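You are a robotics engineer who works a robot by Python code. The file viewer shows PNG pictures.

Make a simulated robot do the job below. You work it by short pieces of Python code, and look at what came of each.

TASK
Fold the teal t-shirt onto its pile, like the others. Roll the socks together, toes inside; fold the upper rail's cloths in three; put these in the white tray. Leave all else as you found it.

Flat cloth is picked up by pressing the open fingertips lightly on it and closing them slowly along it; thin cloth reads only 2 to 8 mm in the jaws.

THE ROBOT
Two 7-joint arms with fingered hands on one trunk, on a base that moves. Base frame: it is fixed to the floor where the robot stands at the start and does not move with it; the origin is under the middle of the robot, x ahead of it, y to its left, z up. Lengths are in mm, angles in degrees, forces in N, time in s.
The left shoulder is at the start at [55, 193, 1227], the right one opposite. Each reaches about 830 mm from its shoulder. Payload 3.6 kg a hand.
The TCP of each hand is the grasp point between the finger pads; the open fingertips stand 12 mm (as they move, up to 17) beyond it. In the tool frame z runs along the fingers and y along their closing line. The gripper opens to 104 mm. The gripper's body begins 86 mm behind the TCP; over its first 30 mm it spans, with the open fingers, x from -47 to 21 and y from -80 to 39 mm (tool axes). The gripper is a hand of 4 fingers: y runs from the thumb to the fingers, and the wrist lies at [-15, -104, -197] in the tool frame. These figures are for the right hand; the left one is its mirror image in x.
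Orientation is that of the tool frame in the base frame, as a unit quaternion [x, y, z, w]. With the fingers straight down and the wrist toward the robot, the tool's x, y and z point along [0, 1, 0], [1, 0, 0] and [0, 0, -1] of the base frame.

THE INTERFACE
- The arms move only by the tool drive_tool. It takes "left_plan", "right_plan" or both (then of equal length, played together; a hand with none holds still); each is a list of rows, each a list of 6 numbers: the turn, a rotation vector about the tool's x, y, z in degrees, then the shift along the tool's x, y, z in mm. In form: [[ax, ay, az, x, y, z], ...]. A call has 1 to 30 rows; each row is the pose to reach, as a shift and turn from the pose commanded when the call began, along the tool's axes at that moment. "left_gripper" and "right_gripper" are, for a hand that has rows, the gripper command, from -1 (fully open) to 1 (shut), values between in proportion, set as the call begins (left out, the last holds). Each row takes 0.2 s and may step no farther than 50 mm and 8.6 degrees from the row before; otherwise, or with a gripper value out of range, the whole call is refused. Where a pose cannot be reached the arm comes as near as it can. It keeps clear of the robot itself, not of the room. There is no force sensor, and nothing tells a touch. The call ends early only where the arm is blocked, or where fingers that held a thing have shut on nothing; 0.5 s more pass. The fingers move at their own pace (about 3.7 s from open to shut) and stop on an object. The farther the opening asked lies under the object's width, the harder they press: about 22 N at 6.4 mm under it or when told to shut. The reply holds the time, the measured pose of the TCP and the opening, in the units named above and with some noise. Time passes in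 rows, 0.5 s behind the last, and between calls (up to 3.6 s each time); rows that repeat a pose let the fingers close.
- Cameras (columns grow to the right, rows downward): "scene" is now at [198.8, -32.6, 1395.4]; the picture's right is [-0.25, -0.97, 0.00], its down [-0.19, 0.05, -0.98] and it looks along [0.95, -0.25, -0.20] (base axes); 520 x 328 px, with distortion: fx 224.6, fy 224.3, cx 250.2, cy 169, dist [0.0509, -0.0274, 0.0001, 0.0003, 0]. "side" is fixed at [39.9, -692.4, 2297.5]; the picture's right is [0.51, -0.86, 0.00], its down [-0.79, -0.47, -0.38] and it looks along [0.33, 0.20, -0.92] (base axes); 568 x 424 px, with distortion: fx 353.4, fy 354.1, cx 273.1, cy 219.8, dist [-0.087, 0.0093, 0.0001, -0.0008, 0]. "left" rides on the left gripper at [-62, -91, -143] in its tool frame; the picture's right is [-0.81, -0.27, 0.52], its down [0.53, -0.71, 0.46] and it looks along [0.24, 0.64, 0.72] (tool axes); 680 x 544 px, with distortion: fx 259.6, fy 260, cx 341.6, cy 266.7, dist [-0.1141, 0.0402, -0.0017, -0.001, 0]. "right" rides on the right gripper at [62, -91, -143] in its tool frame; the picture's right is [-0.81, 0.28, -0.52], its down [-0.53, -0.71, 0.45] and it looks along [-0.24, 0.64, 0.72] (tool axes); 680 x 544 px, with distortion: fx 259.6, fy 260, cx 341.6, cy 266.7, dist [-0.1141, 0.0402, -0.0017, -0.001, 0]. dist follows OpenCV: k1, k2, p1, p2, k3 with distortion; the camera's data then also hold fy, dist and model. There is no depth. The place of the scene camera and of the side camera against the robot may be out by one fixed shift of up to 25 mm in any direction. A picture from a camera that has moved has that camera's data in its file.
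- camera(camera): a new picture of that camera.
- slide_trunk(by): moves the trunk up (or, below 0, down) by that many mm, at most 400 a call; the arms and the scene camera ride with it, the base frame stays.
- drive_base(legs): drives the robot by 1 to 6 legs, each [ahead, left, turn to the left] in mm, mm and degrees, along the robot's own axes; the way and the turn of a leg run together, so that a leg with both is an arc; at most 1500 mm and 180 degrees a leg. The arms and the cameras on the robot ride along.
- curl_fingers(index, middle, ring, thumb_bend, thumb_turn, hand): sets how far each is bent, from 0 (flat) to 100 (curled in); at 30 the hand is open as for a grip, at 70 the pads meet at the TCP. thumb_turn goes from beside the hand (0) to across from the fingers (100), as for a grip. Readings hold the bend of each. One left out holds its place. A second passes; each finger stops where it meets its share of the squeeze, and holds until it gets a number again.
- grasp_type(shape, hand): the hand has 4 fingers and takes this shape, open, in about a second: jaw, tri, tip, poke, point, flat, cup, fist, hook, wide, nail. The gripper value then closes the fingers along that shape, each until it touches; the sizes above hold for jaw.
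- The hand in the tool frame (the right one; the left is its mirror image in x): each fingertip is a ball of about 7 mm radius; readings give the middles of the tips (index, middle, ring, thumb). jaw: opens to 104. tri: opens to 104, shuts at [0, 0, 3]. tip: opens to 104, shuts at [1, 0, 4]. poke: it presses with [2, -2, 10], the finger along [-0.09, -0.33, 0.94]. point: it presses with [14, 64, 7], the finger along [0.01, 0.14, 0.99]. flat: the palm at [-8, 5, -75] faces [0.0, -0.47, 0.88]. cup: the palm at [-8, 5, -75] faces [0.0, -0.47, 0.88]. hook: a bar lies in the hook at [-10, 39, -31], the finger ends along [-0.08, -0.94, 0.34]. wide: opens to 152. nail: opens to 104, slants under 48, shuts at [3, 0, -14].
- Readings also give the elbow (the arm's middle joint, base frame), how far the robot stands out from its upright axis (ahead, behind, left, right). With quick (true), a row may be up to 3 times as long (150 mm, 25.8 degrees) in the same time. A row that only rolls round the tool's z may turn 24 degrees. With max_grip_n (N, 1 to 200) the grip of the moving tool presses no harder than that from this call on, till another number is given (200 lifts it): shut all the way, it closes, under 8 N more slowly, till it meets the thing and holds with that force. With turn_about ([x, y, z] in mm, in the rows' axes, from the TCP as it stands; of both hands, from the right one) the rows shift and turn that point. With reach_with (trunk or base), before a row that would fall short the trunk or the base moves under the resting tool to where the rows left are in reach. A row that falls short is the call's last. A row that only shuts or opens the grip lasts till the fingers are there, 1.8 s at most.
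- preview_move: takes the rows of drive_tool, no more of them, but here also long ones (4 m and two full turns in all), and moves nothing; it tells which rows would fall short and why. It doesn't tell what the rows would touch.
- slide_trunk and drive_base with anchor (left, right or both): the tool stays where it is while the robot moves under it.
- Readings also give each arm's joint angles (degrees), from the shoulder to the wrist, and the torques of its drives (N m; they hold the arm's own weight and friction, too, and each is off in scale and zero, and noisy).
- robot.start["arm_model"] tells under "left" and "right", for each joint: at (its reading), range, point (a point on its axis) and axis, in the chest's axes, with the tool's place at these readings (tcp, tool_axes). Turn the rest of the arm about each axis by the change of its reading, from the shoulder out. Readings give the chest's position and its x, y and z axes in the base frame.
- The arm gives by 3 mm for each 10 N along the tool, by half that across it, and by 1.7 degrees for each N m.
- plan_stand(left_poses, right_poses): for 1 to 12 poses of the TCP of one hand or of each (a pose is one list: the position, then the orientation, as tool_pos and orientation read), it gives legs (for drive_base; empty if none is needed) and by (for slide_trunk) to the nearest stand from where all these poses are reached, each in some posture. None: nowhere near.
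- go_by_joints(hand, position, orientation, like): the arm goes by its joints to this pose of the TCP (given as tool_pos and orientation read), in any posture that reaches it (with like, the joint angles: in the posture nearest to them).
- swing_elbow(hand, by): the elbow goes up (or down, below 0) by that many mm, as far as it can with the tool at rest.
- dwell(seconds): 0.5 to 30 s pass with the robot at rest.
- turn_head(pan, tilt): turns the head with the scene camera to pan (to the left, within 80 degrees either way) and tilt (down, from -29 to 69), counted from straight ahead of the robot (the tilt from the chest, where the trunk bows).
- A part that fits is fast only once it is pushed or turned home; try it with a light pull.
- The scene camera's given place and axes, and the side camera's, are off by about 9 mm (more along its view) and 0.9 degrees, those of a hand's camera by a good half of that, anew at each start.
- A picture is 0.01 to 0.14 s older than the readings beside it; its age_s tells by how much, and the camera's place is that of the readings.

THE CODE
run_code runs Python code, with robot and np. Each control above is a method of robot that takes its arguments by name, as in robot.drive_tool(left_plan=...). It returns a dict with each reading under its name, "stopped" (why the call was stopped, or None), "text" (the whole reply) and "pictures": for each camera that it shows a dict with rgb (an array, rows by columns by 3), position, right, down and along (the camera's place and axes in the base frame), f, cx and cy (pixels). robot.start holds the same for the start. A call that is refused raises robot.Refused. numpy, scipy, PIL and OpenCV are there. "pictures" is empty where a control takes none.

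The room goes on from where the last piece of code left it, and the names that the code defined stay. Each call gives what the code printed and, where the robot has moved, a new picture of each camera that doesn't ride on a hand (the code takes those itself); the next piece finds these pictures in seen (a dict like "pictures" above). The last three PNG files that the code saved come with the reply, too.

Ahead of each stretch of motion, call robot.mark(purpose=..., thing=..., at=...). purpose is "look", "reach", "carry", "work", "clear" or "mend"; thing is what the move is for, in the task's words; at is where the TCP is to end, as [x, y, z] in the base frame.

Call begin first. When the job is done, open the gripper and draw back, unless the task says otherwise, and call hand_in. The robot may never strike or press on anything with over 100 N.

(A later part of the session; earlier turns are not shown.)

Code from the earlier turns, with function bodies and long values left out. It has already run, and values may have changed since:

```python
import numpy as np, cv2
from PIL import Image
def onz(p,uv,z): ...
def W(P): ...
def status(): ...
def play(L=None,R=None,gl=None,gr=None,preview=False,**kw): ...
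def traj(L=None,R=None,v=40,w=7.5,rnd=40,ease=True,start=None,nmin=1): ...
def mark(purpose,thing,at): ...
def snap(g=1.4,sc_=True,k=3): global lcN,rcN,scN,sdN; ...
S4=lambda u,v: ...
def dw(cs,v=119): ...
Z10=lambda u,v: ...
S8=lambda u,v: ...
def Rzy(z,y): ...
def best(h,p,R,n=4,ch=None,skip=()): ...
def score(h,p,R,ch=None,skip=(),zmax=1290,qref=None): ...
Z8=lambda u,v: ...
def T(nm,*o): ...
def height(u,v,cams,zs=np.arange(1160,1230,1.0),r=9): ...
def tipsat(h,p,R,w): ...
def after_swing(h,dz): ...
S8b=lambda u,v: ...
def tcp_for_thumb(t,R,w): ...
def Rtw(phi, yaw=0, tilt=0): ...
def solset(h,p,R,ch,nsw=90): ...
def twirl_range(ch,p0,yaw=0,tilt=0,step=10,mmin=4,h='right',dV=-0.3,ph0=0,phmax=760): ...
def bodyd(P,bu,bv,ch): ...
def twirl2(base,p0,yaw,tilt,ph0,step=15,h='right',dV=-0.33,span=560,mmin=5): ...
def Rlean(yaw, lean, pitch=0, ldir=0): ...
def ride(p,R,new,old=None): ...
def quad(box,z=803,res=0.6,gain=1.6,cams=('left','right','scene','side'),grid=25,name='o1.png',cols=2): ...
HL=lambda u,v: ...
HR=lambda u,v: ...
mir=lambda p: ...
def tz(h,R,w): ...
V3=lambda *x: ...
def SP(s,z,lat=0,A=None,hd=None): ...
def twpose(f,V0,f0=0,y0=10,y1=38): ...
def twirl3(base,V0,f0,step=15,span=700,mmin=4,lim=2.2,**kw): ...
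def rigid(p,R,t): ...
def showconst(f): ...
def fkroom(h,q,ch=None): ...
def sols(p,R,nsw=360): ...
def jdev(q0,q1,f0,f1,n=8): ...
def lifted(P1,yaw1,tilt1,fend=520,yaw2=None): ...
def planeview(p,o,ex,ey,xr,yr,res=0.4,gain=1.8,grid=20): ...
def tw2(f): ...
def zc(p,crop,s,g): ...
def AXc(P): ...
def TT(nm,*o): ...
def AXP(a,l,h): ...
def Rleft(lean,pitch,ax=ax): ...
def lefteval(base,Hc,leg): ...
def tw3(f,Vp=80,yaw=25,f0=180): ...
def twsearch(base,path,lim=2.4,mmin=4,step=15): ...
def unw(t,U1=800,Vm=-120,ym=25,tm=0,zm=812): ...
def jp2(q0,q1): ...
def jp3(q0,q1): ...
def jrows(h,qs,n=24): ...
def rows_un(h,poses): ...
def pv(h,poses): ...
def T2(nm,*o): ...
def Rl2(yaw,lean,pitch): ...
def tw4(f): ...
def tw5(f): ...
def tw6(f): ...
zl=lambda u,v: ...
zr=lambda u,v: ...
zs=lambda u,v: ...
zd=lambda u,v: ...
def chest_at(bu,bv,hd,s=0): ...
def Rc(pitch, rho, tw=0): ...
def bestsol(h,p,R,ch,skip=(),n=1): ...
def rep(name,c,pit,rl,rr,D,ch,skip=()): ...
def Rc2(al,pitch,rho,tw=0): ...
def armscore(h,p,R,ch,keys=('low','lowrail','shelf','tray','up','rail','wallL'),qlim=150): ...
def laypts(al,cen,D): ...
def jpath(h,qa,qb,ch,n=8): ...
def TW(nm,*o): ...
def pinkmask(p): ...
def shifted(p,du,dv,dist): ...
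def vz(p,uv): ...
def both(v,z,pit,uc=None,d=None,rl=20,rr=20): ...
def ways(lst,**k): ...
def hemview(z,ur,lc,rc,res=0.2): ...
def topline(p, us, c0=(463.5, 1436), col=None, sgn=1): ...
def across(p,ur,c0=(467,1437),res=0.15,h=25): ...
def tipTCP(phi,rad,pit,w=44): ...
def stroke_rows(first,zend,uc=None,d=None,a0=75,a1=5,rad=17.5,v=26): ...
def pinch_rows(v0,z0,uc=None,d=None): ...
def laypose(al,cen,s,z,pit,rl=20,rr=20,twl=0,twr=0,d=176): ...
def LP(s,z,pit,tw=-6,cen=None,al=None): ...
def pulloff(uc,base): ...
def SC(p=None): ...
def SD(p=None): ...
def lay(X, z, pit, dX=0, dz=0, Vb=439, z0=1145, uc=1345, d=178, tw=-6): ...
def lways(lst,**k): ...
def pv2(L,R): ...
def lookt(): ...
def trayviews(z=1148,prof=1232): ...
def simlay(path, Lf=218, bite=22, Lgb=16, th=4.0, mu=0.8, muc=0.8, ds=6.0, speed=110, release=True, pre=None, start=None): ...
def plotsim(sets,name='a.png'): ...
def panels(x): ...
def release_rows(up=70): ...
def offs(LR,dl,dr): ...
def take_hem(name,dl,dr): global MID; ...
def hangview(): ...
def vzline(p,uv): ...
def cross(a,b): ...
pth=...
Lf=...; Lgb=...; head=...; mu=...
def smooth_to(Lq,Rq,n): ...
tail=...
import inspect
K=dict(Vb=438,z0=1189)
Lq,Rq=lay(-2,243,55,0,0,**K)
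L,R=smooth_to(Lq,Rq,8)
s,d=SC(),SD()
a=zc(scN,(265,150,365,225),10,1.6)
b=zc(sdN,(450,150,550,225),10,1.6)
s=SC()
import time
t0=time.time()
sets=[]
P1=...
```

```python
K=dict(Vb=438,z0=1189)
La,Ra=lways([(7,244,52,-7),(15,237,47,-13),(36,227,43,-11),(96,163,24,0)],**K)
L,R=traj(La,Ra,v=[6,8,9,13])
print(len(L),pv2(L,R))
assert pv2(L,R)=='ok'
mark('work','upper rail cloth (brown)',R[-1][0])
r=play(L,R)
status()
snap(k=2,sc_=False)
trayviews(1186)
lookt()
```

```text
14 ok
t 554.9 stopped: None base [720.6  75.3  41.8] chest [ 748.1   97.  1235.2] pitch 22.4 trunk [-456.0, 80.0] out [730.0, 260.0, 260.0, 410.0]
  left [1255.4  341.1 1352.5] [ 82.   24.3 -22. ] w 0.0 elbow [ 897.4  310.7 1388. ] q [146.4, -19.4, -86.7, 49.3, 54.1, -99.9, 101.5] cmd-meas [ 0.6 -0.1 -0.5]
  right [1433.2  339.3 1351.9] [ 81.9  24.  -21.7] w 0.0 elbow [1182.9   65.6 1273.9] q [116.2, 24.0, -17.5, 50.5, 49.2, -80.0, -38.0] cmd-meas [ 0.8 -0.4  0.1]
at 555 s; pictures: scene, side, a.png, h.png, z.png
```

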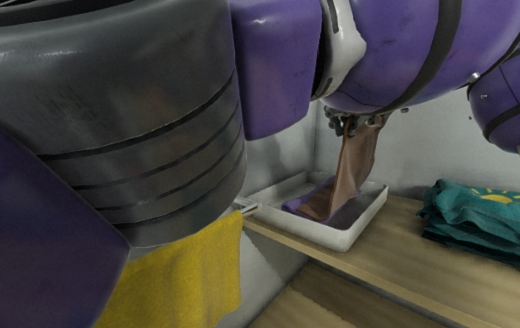

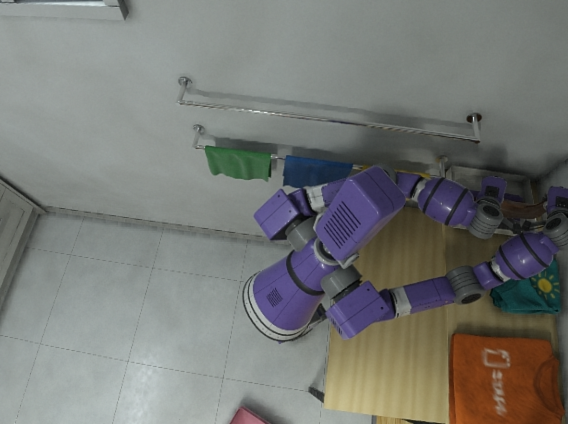

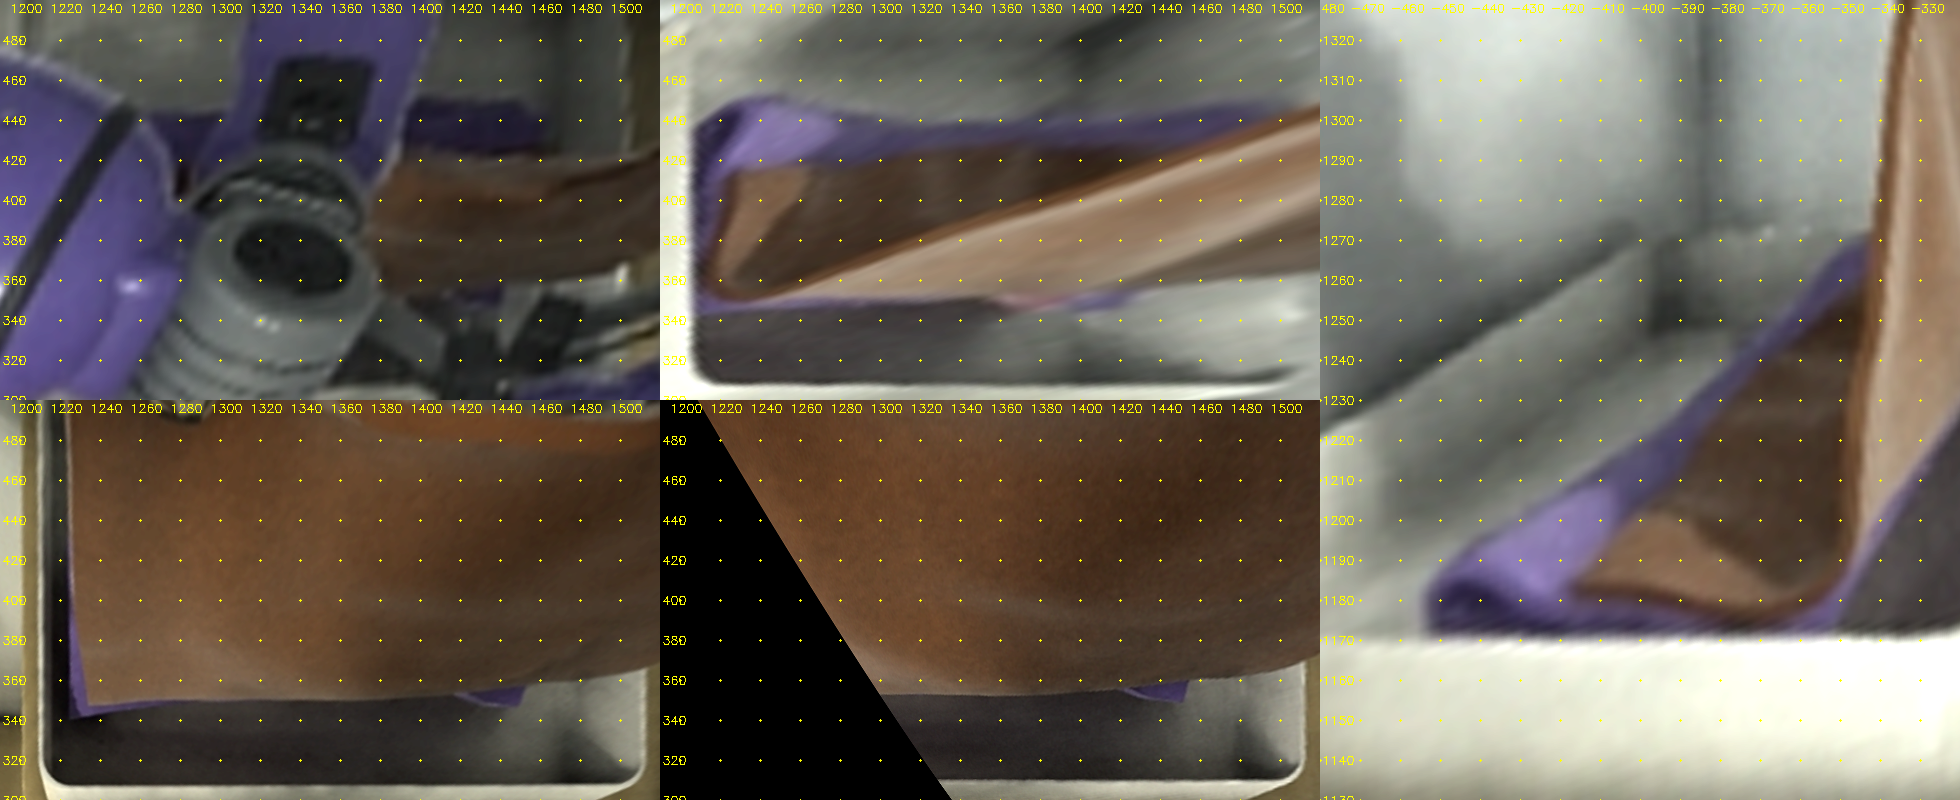

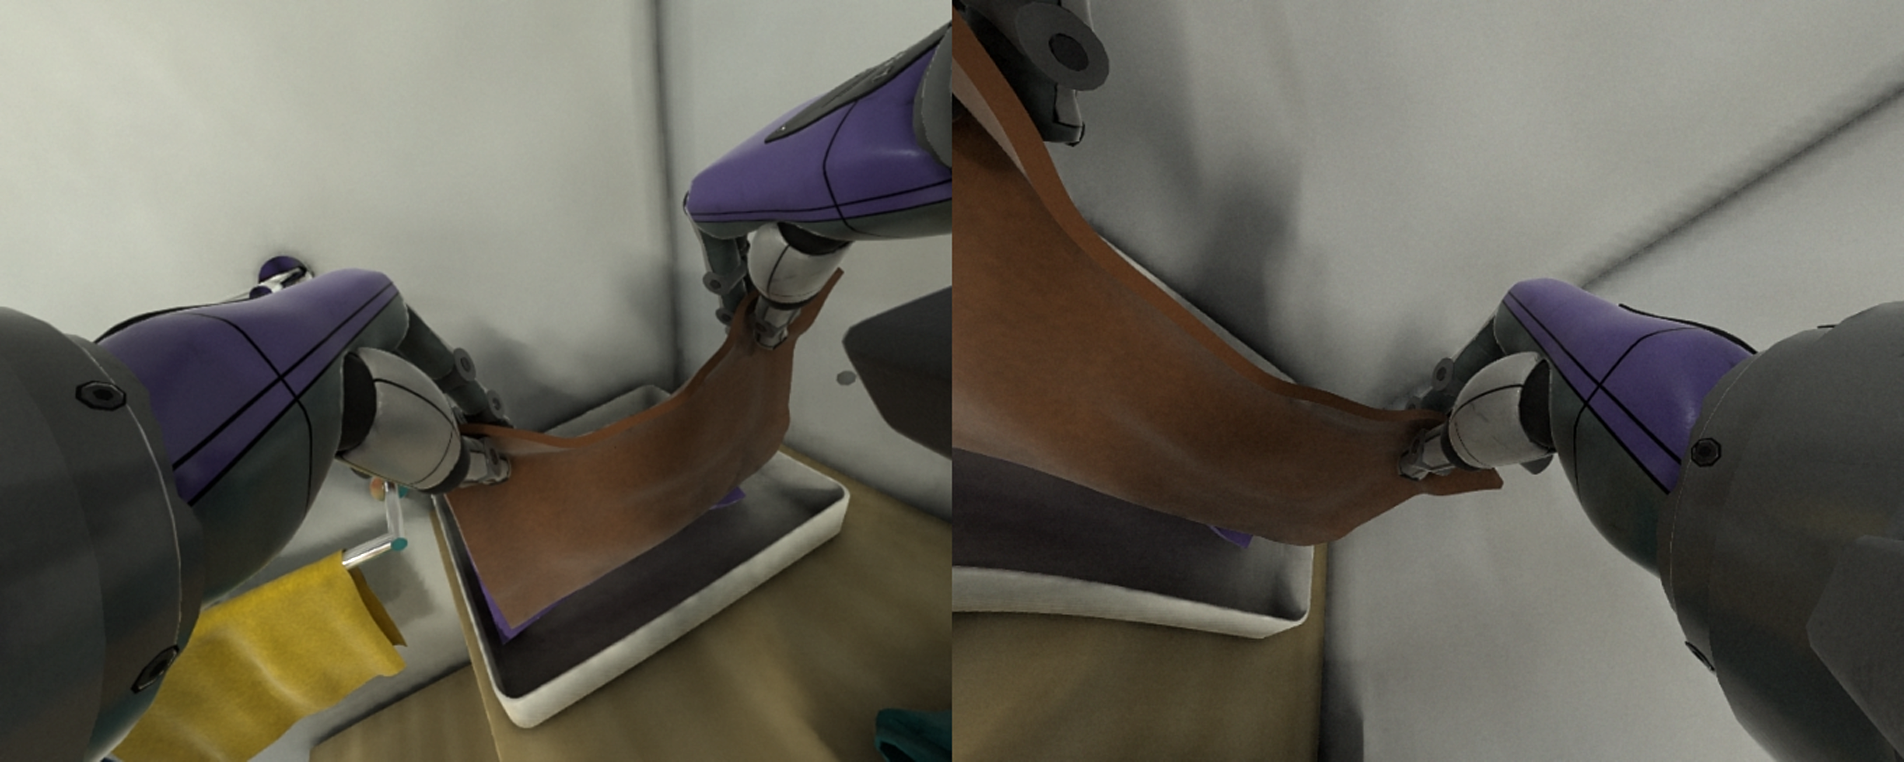

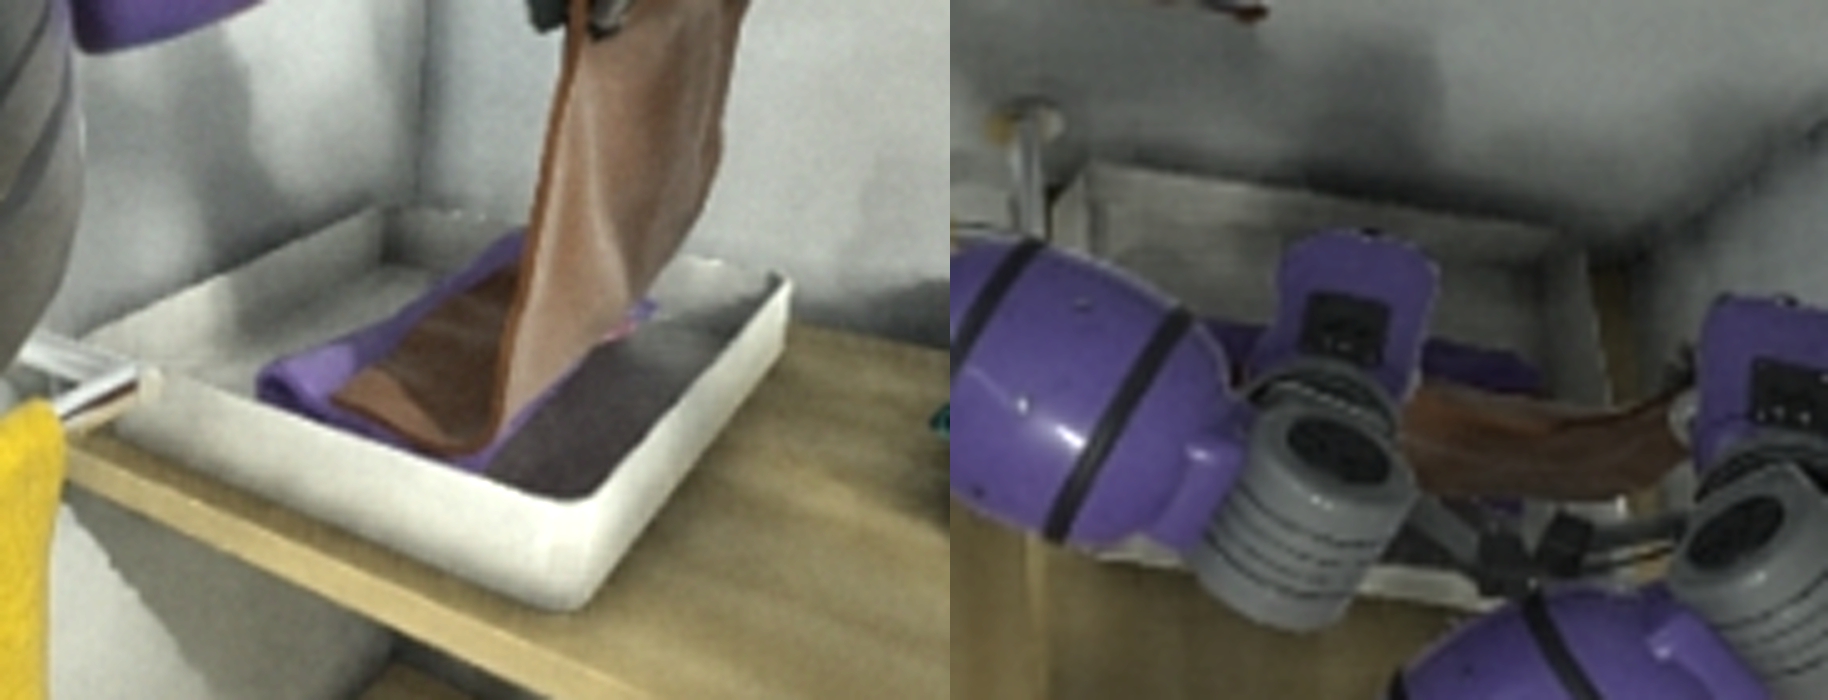

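```python
K=dict(Vb=438,z0=1189)
La,Ra=lways([(50,214,40,0),(22,238,48,-2),(-2,245,52,-3),(-13,244,53,-3)],**K)
L,R=traj(La,Ra,v=[18,14,10,7])
print(len(L),pv2(L,R))
assert pv2(L,R)=='ok'
mark('mend','upper rail cloth (brown)',R[-1][0])
r=play(L,R)
status()
snap(k=2,sc_=False)
trayviews(1192)
lookt()
```

```text
12 ok
t 558.3 stopped: None base [720.7  75.2  41.8] chest [ 748.1   97.  1235.3] pitch 22.4 trunk [-456.0, 80.0] out [800.0, 260.0, 260.0, 360.0]
  left [1255.4  448.5 1433.3] [ 81.9  52.9 -21.9] w 0.0 elbow [ 877.8  362.3 1392. ] q [145.6, -9.5, -93.9, 56.9, 30.7, -90.9, 93.1] cmd-meas [ 0.6 -0.5 -0.3]
  right [1433.1  449.  1433.8] [ 82.2  53.1 -22. ] w 0.0 elbow [1158.5  115.9 1284. ] q [117.6, 12.9, -9.8, 39.6, 51.3, -49.0, -40.1] cmd-meas [ 0.9 -0.  -0.8]
at 560 s; pictures: scene, side, a.png, h.png, z.png
```

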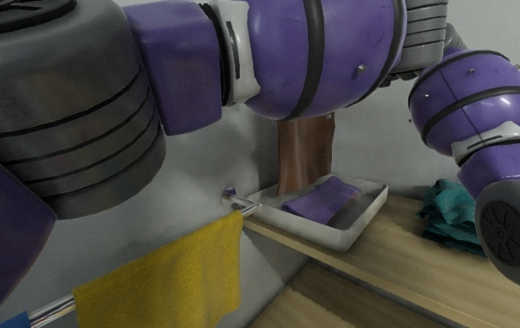

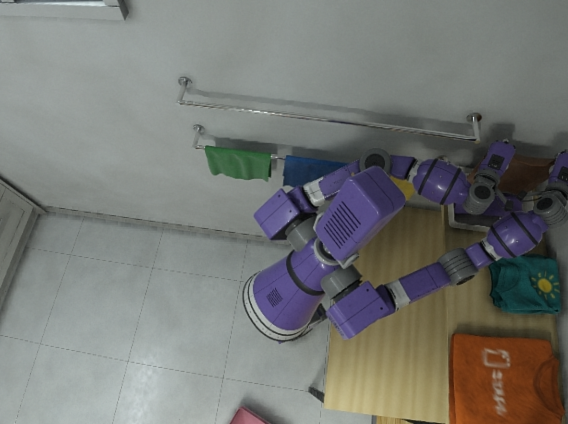

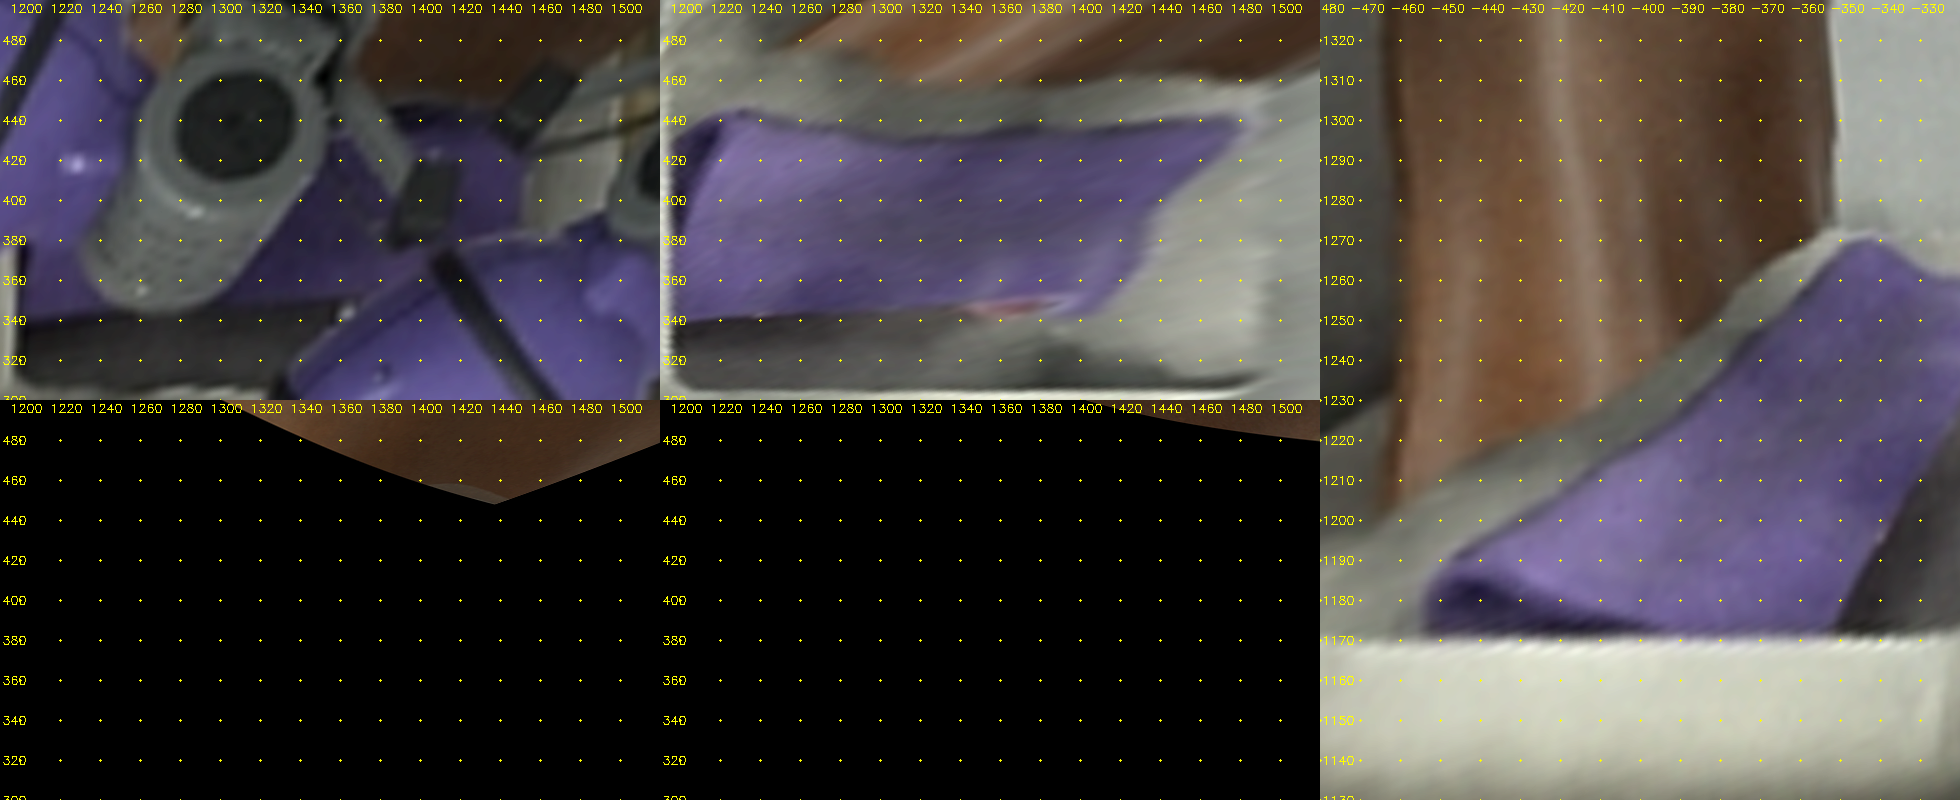

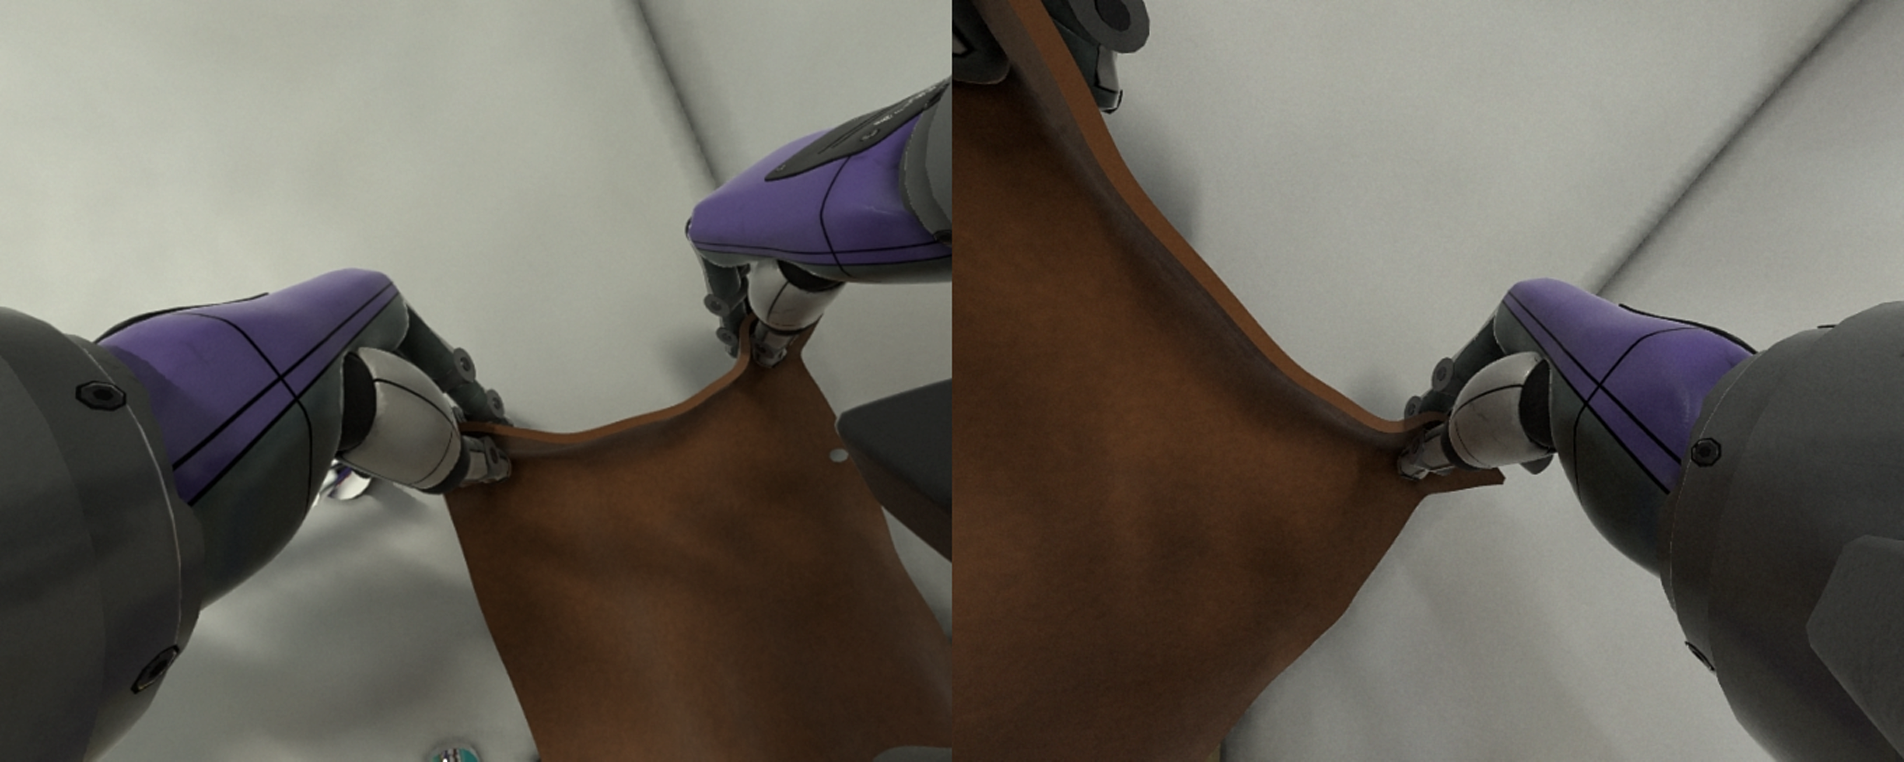

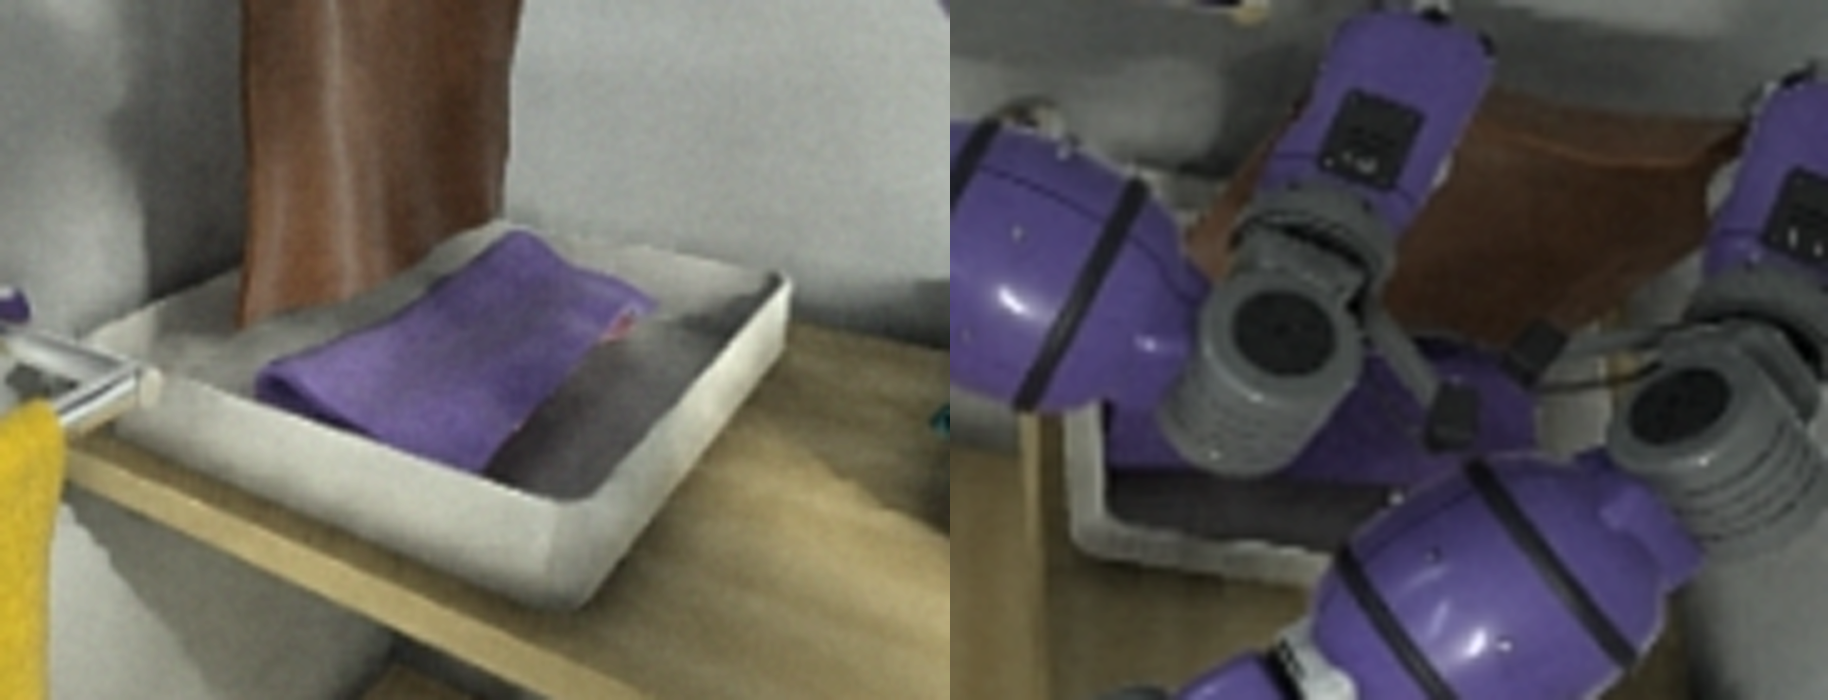

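```python
K=dict(Vb=438,z0=1189)
La,Ra=lways([(-9,236,47,-2),(10,226,43,-1),(77,161,24,0)],**K)
L,R=traj(La,Ra,v=[7,9,13])
print(len(L),pv2(L,R))
assert pv2(L,R)=='ok'
mark('work','upper rail cloth (brown)',R[-1][0])
r=play(L,R)
status()
snap(k=2,sc_=False)
trayviews(1186)
lookt()
```

```text
13 ok
t 563.1 stopped: None base [720.6  75.3  41.8] chest [ 748.3   97.3 1234.5] pitch 22.5 trunk [-456.0, 80.0] out [750.0, 260.0, 260.0, 400.0]
  left [1255.6  360.  1350.2] [ 82.1  24.  -22.2] w 0.0 elbow [ 894.7  324.9 1387. ] q [145.7, -16.9, -87.4, 50.7, 54.1, -98.7, 101.3] cmd-meas [ 0.4 -0.1 -0.2]
  right [1433.6  358.  1350.5] [ 81.9  24.  -21.9] w 0.0 elbow [1177.2   77.7 1280. ] q [117.6, 21.5, -17.7, 46.7, 47.5, -77.9, -38.8] cmd-meas [ 0.4 -0.  -0.5]
at 564 s; pictures: scene, side, a.png, h.png, z.png
```

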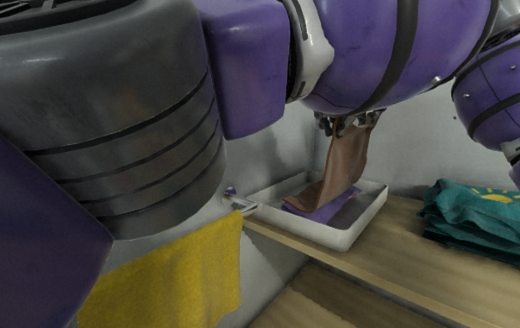

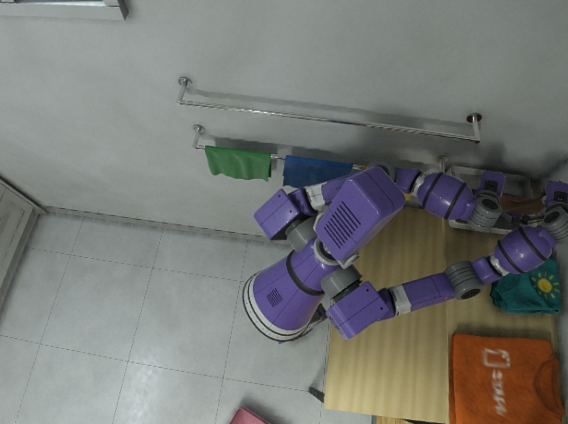

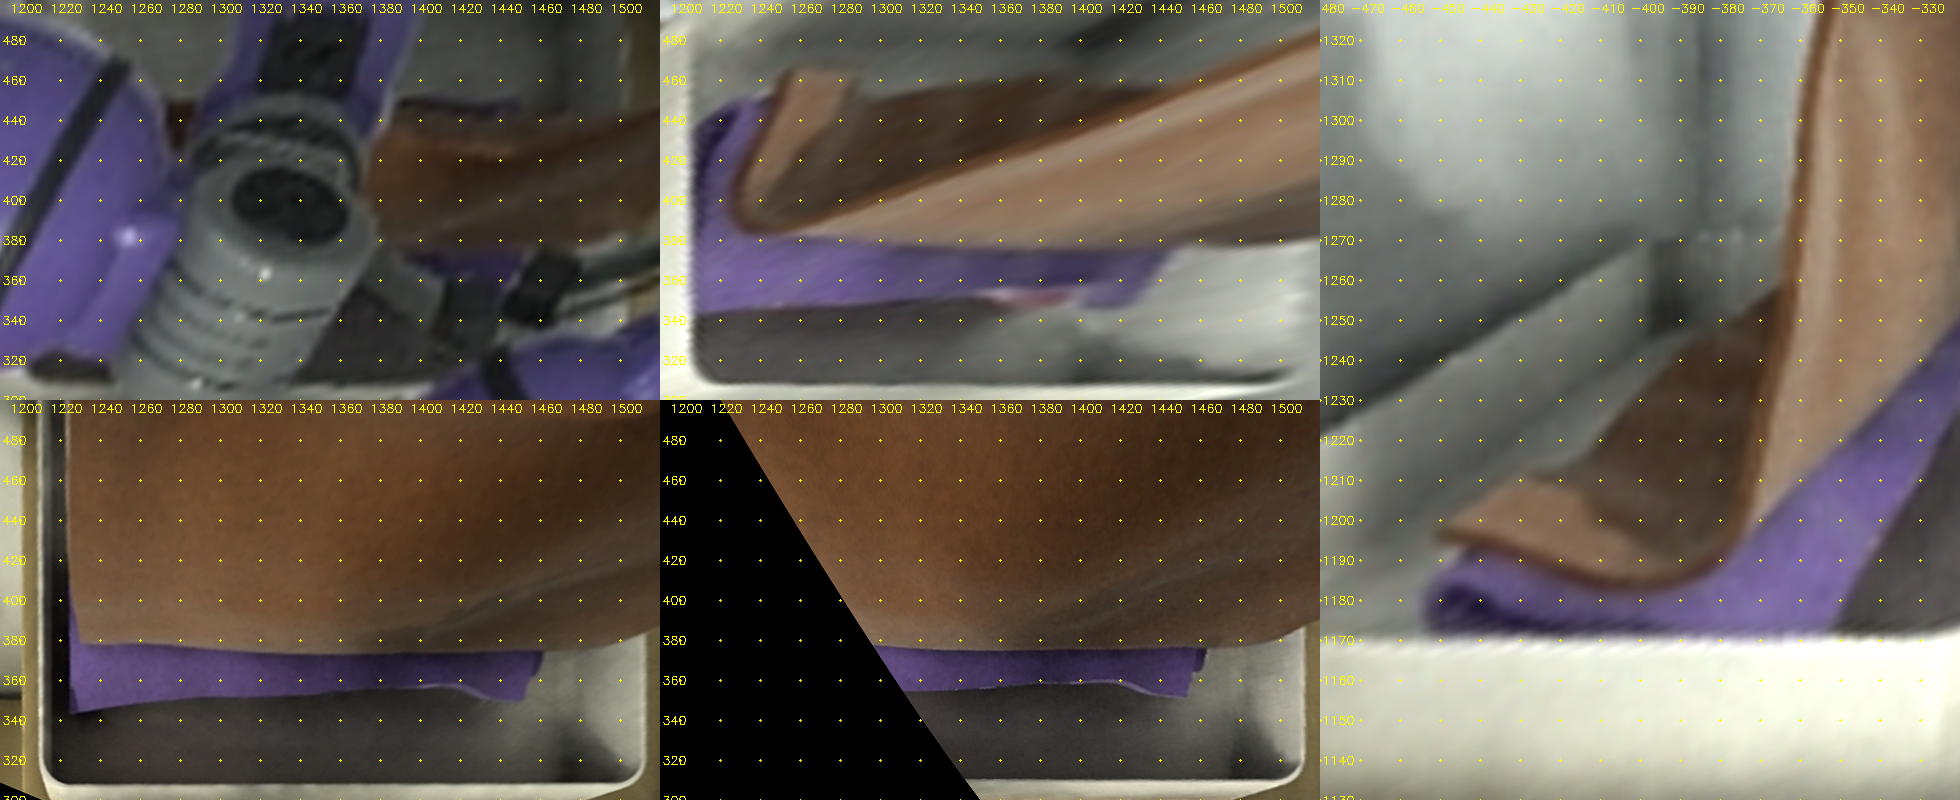

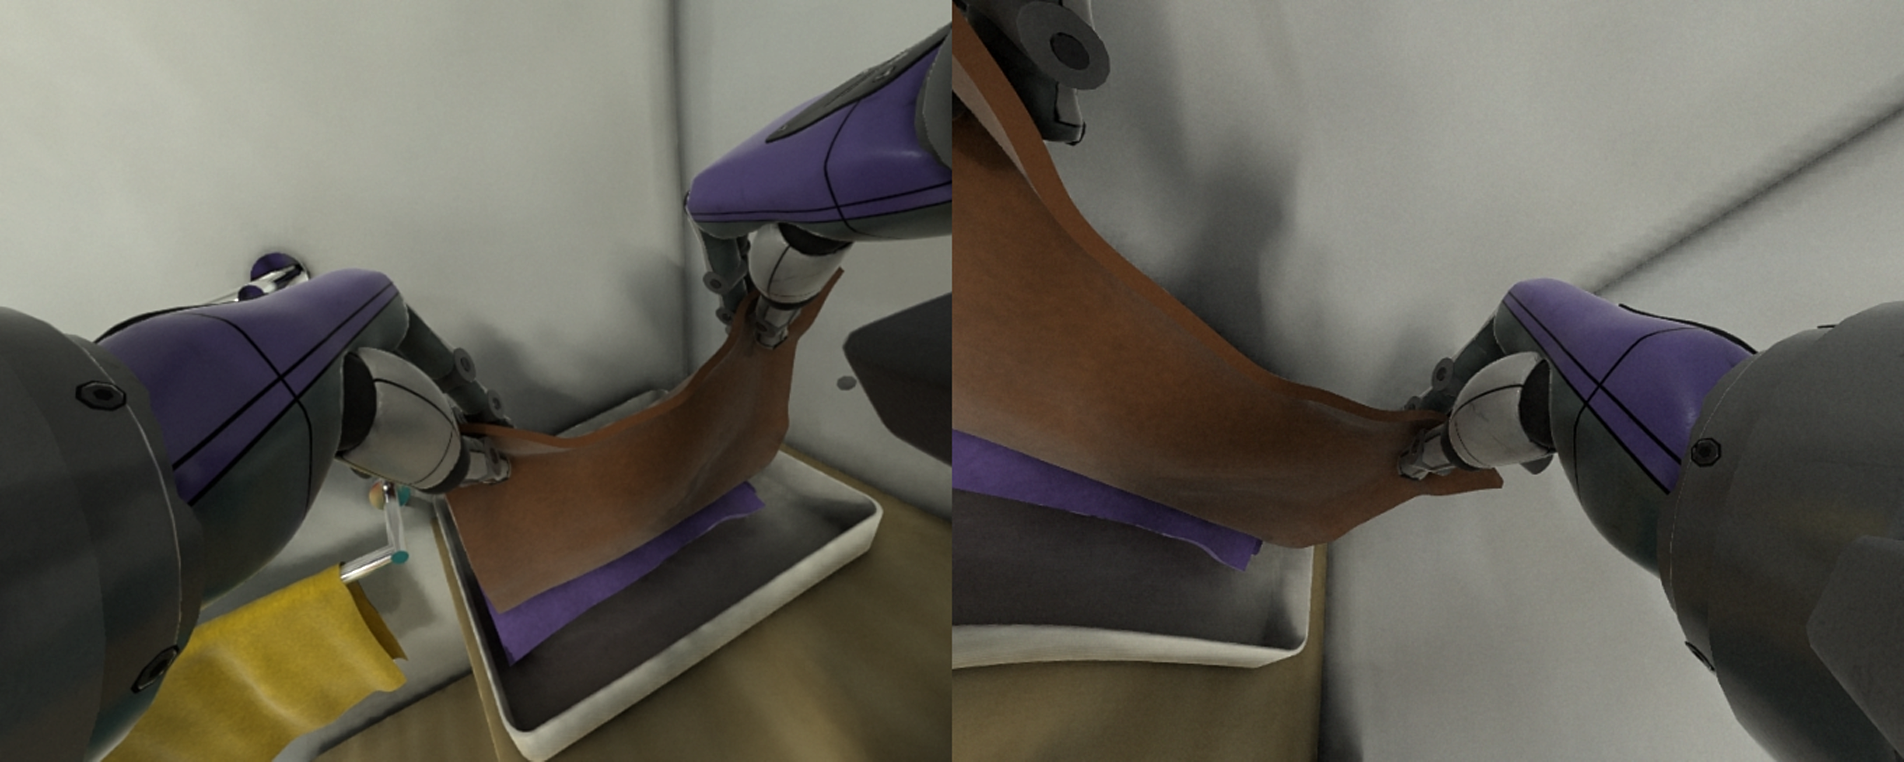

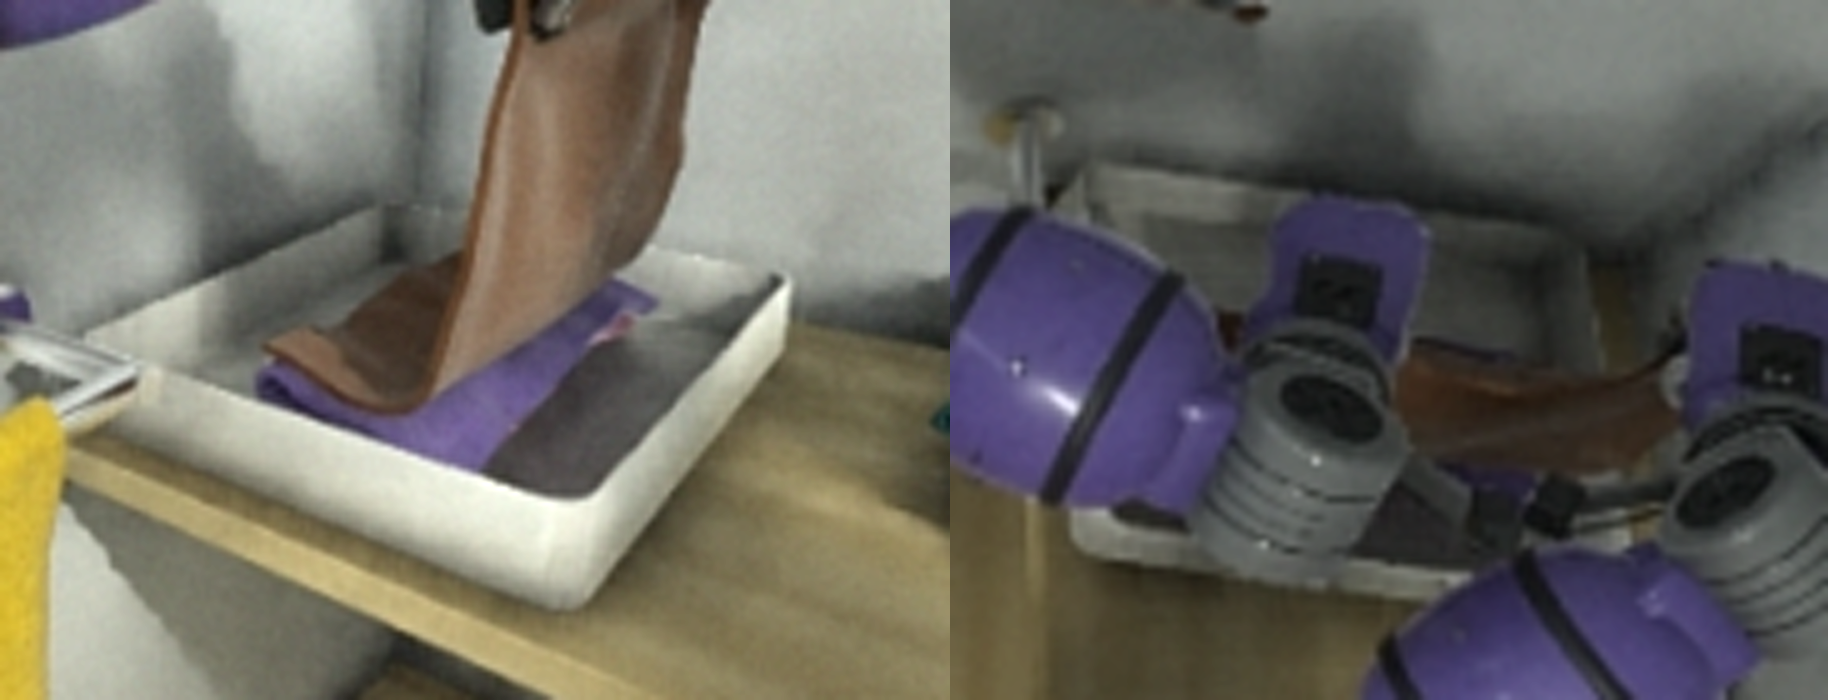

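```python
sets=[]
for Lf_,b_,dz in ((238,22,0),(232,28,-4)):
  for nm,tail_ in (('A',[(80,161,22),(63,151,22),(-19,72,28),(4,65,22),(29,50,16),(46,36,12),(55,28,10)]),('B',[(82,158,22),(66,148,22),(-20,70,28),(3,65,22),(27,50,16),(44,36,12),(53,28,10)])):
    head_=[(2,Lf_+3,47),(3,Lf_-4,46),(22,Lf_-13,43),(87,166,24)]
    P=head_+[(a,b+dz*(b>60),c) for a,b,c in tail_]
    sn=simlay(P,Lf=Lf_,bite=b_,Lgb=16);print(Lf_,nm,panels(sn[-1]));sets.append((str(Lf_)+nm,sn))
plotsim(sets)
```

```text
238 A {'hem': -1, 'apex1': 75, 'apex2': 14, 'end': 88, 'L': (109, 66, 85), 'top': 22}
238 B {'hem': -1, 'apex1': 74, 'apex2': 12, 'end': 85, 'L': (109, 73, 79), 'top': 21}
232 A {'hem': -1, 'apex1': 74, 'apex2': 14, 'end': 89, 'L': (103, 73, 85), 'top': 22}
232 B {'hem': -1, 'apex1': 71, 'apex2': 12, 'end': 87, 'L': (103, 73, 85), 'top': 23}
at 564 s; pictures: a.png
```

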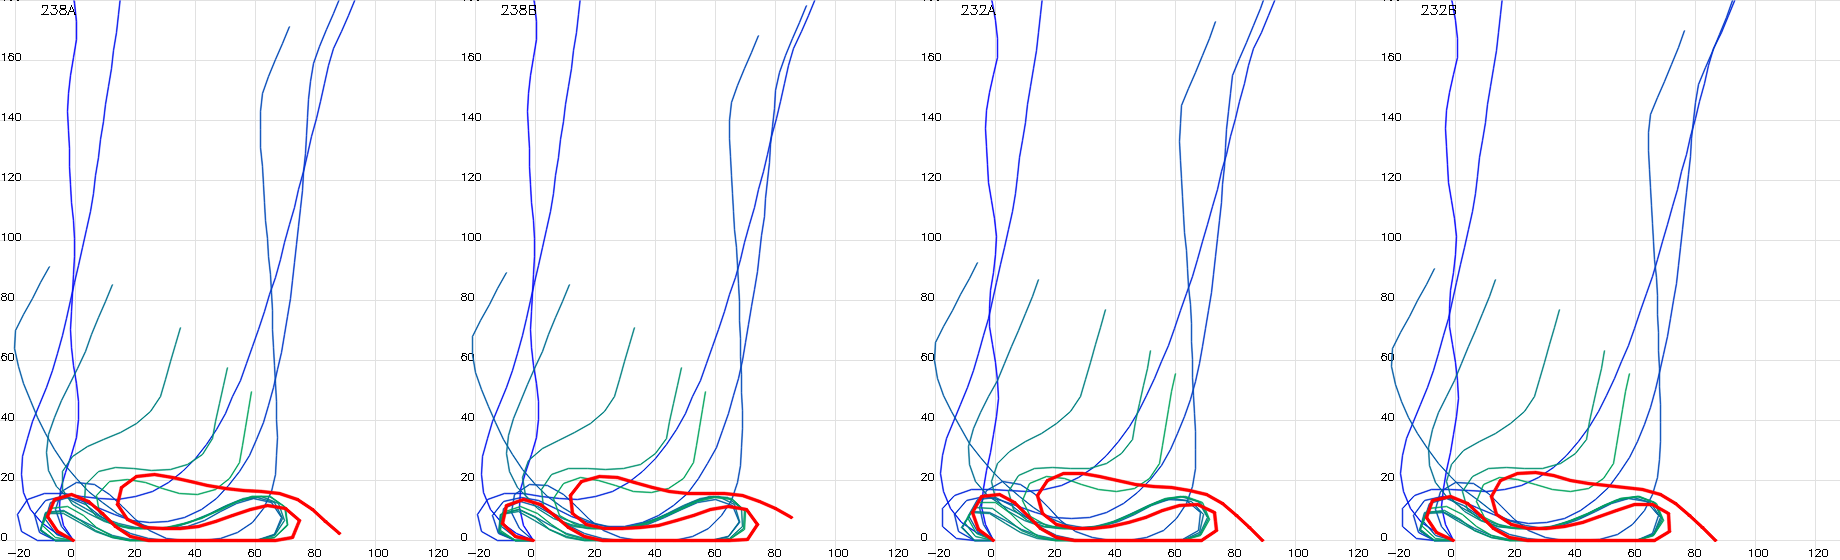

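```python
def startshape(Lf,bite,X,z,pit,ds=6.):
    n=int(round((Lf+bite)/ds))+1;h=(Lf+bite)/(n-1);k=int(round(Lf/h))
    a=np.radians(pit);d=np.array([np.sin(a),np.cos(a)]);top=np.array([X,z])+(np.arange(k,n)*h-Lf)[:,None]*d
    pts=np.array([top[0],top[0]-15*d,(X-9,70),(X-13,20),(X-20,6),(X-35,0),(-60,0)],float)
    s=np.r_[0,np.cumsum(np.linalg.norm(np.diff(pts,axis=0),axis=1))];q=np.arange(k,0,-1)*h
    return np.vstack([np.c_[np.interp(q,s,pts[:,0]),np.interp(q,s,pts[:,1])],top])
sets=[]
for Lf_,b_,dz in ((238,22,0),(232,28,-4)):
  for nm,tail_ in (('A',[(80,161,22),(63,151,22),(-19,72,28),(4,65,22),(29,50,16),(46,36,12),(55,28,10)]),('B',[(82,158,22),(66,148,22),(-20,70,28),(3,65,22),(27,50,16),(44,36,12),(53,28,10)])):
    P=[(87,166,24)]+[(a,b+dz*(b>60),c) for a,b,c in tail_]
    st=startshape(Lf_,b_,87,166,24)
    sn=simlay(P,Lf=Lf_,bite=b_,Lgb=16,start=st);print(Lf_,nm,st[0],panels(sn[-1]));sets.append((str(Lf_)+nm,sn))
plotsim(sets)
```

```text
238 A [-6.5  0. ] {'hem': -7, 'apex1': 81, 'apex2': 3, 'end': 81, 'L': (91, 85, 85), 'top': 18}
238 B [-6.5  0. ] {'hem': -7, 'apex1': 80, 'apex2': 1, 'end': 77, 'L': (91, 85, 85), 'top': 18}
232 A [-0.5  0. ] {'hem': -1, 'apex1': 82, 'apex2': 4, 'end': 87, 'L': (85, 85, 91), 'top': 19}
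232 B [-0.5  0. ] {'hem': -1, 'apex1': 82, 'apex2': 3, 'end': 83, 'L': (85, 91, 85), 'top': 18}
at 564 s; pictures: a.png
```

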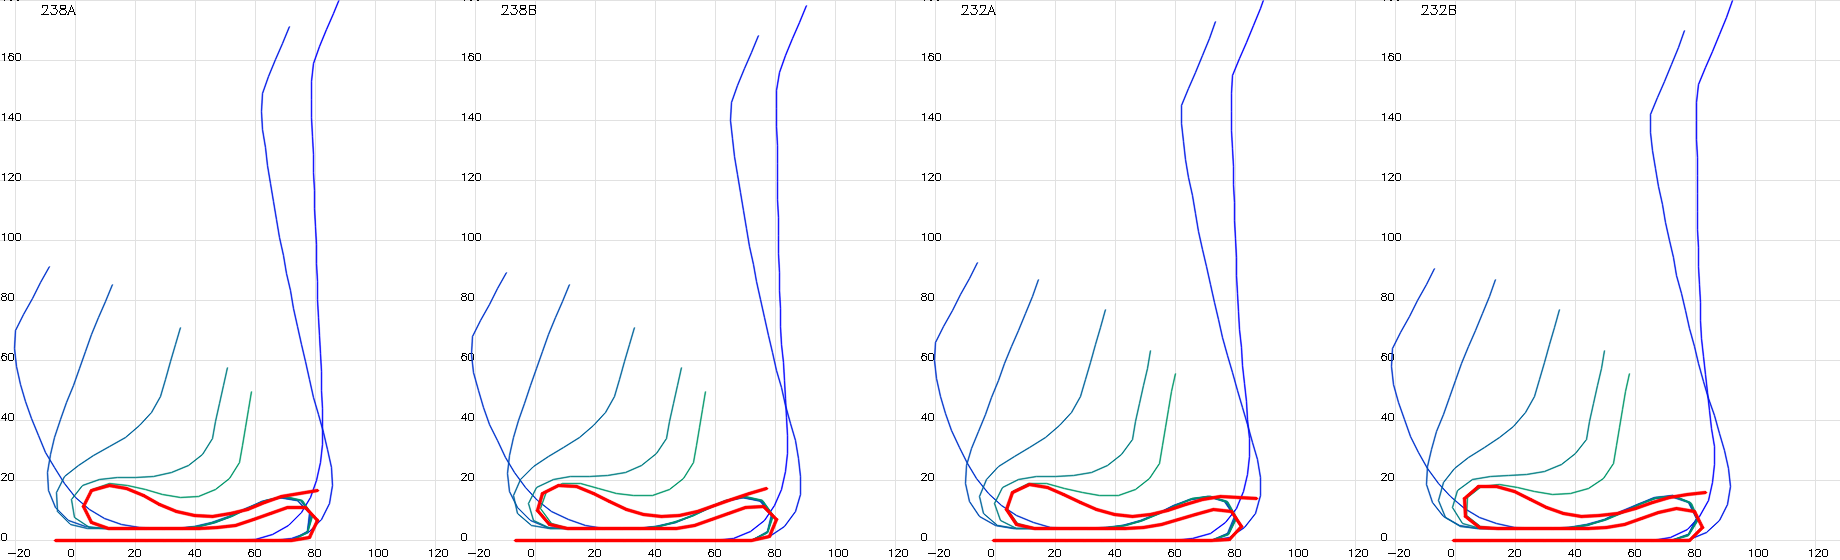

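```python
K=dict(Vb=450,z0=1184)
La,Ra=lways([(82,159,22,0,-2),(66,149,22,0,-3),(-20,72,28,0,-3)],**K)
L,R=traj(La,Ra,v=[10,12,15])
print(len(L),pv2(L,R))
assert pv2(L,R)=='ok'
mark('work','upper rail cloth (brown)',R[-1][0])
r=play(L,R)
status()
snap(k=2,sc_=False)
trayviews(1190)
lookt()
```

```text
12 ok
t 567.0 stopped: None base [720.6  75.3  41.8] chest [ 747.7   96.6 1236.5] pitch 22.3 trunk [-456.0, 80.0] out [820.0, 260.0, 260.0, 330.0]
  left [1255.9  468.4 1256.6] [ 82.   27.7 -22.2] w 0.0 elbow [ 878.9  419.3 1332. ] q [131.9, -1.6, -92.5, 67.9, 41.2, -92.9, 107.4] cmd-meas [ 0.1  0.2 -0.6]
  right [1433.1  467.2 1252.9] [ 81.9  28.1 -21.9] w 0.0 elbow [1157.7  127.1 1234. ] q [108.1, 12.1, -18.7, 39.9, 44.5, -57.9, -39.4] cmd-meas [ 0.9 -0.6  0.1]
at 567 s; pictures: scene, side, a.png, h.png, z.png
```

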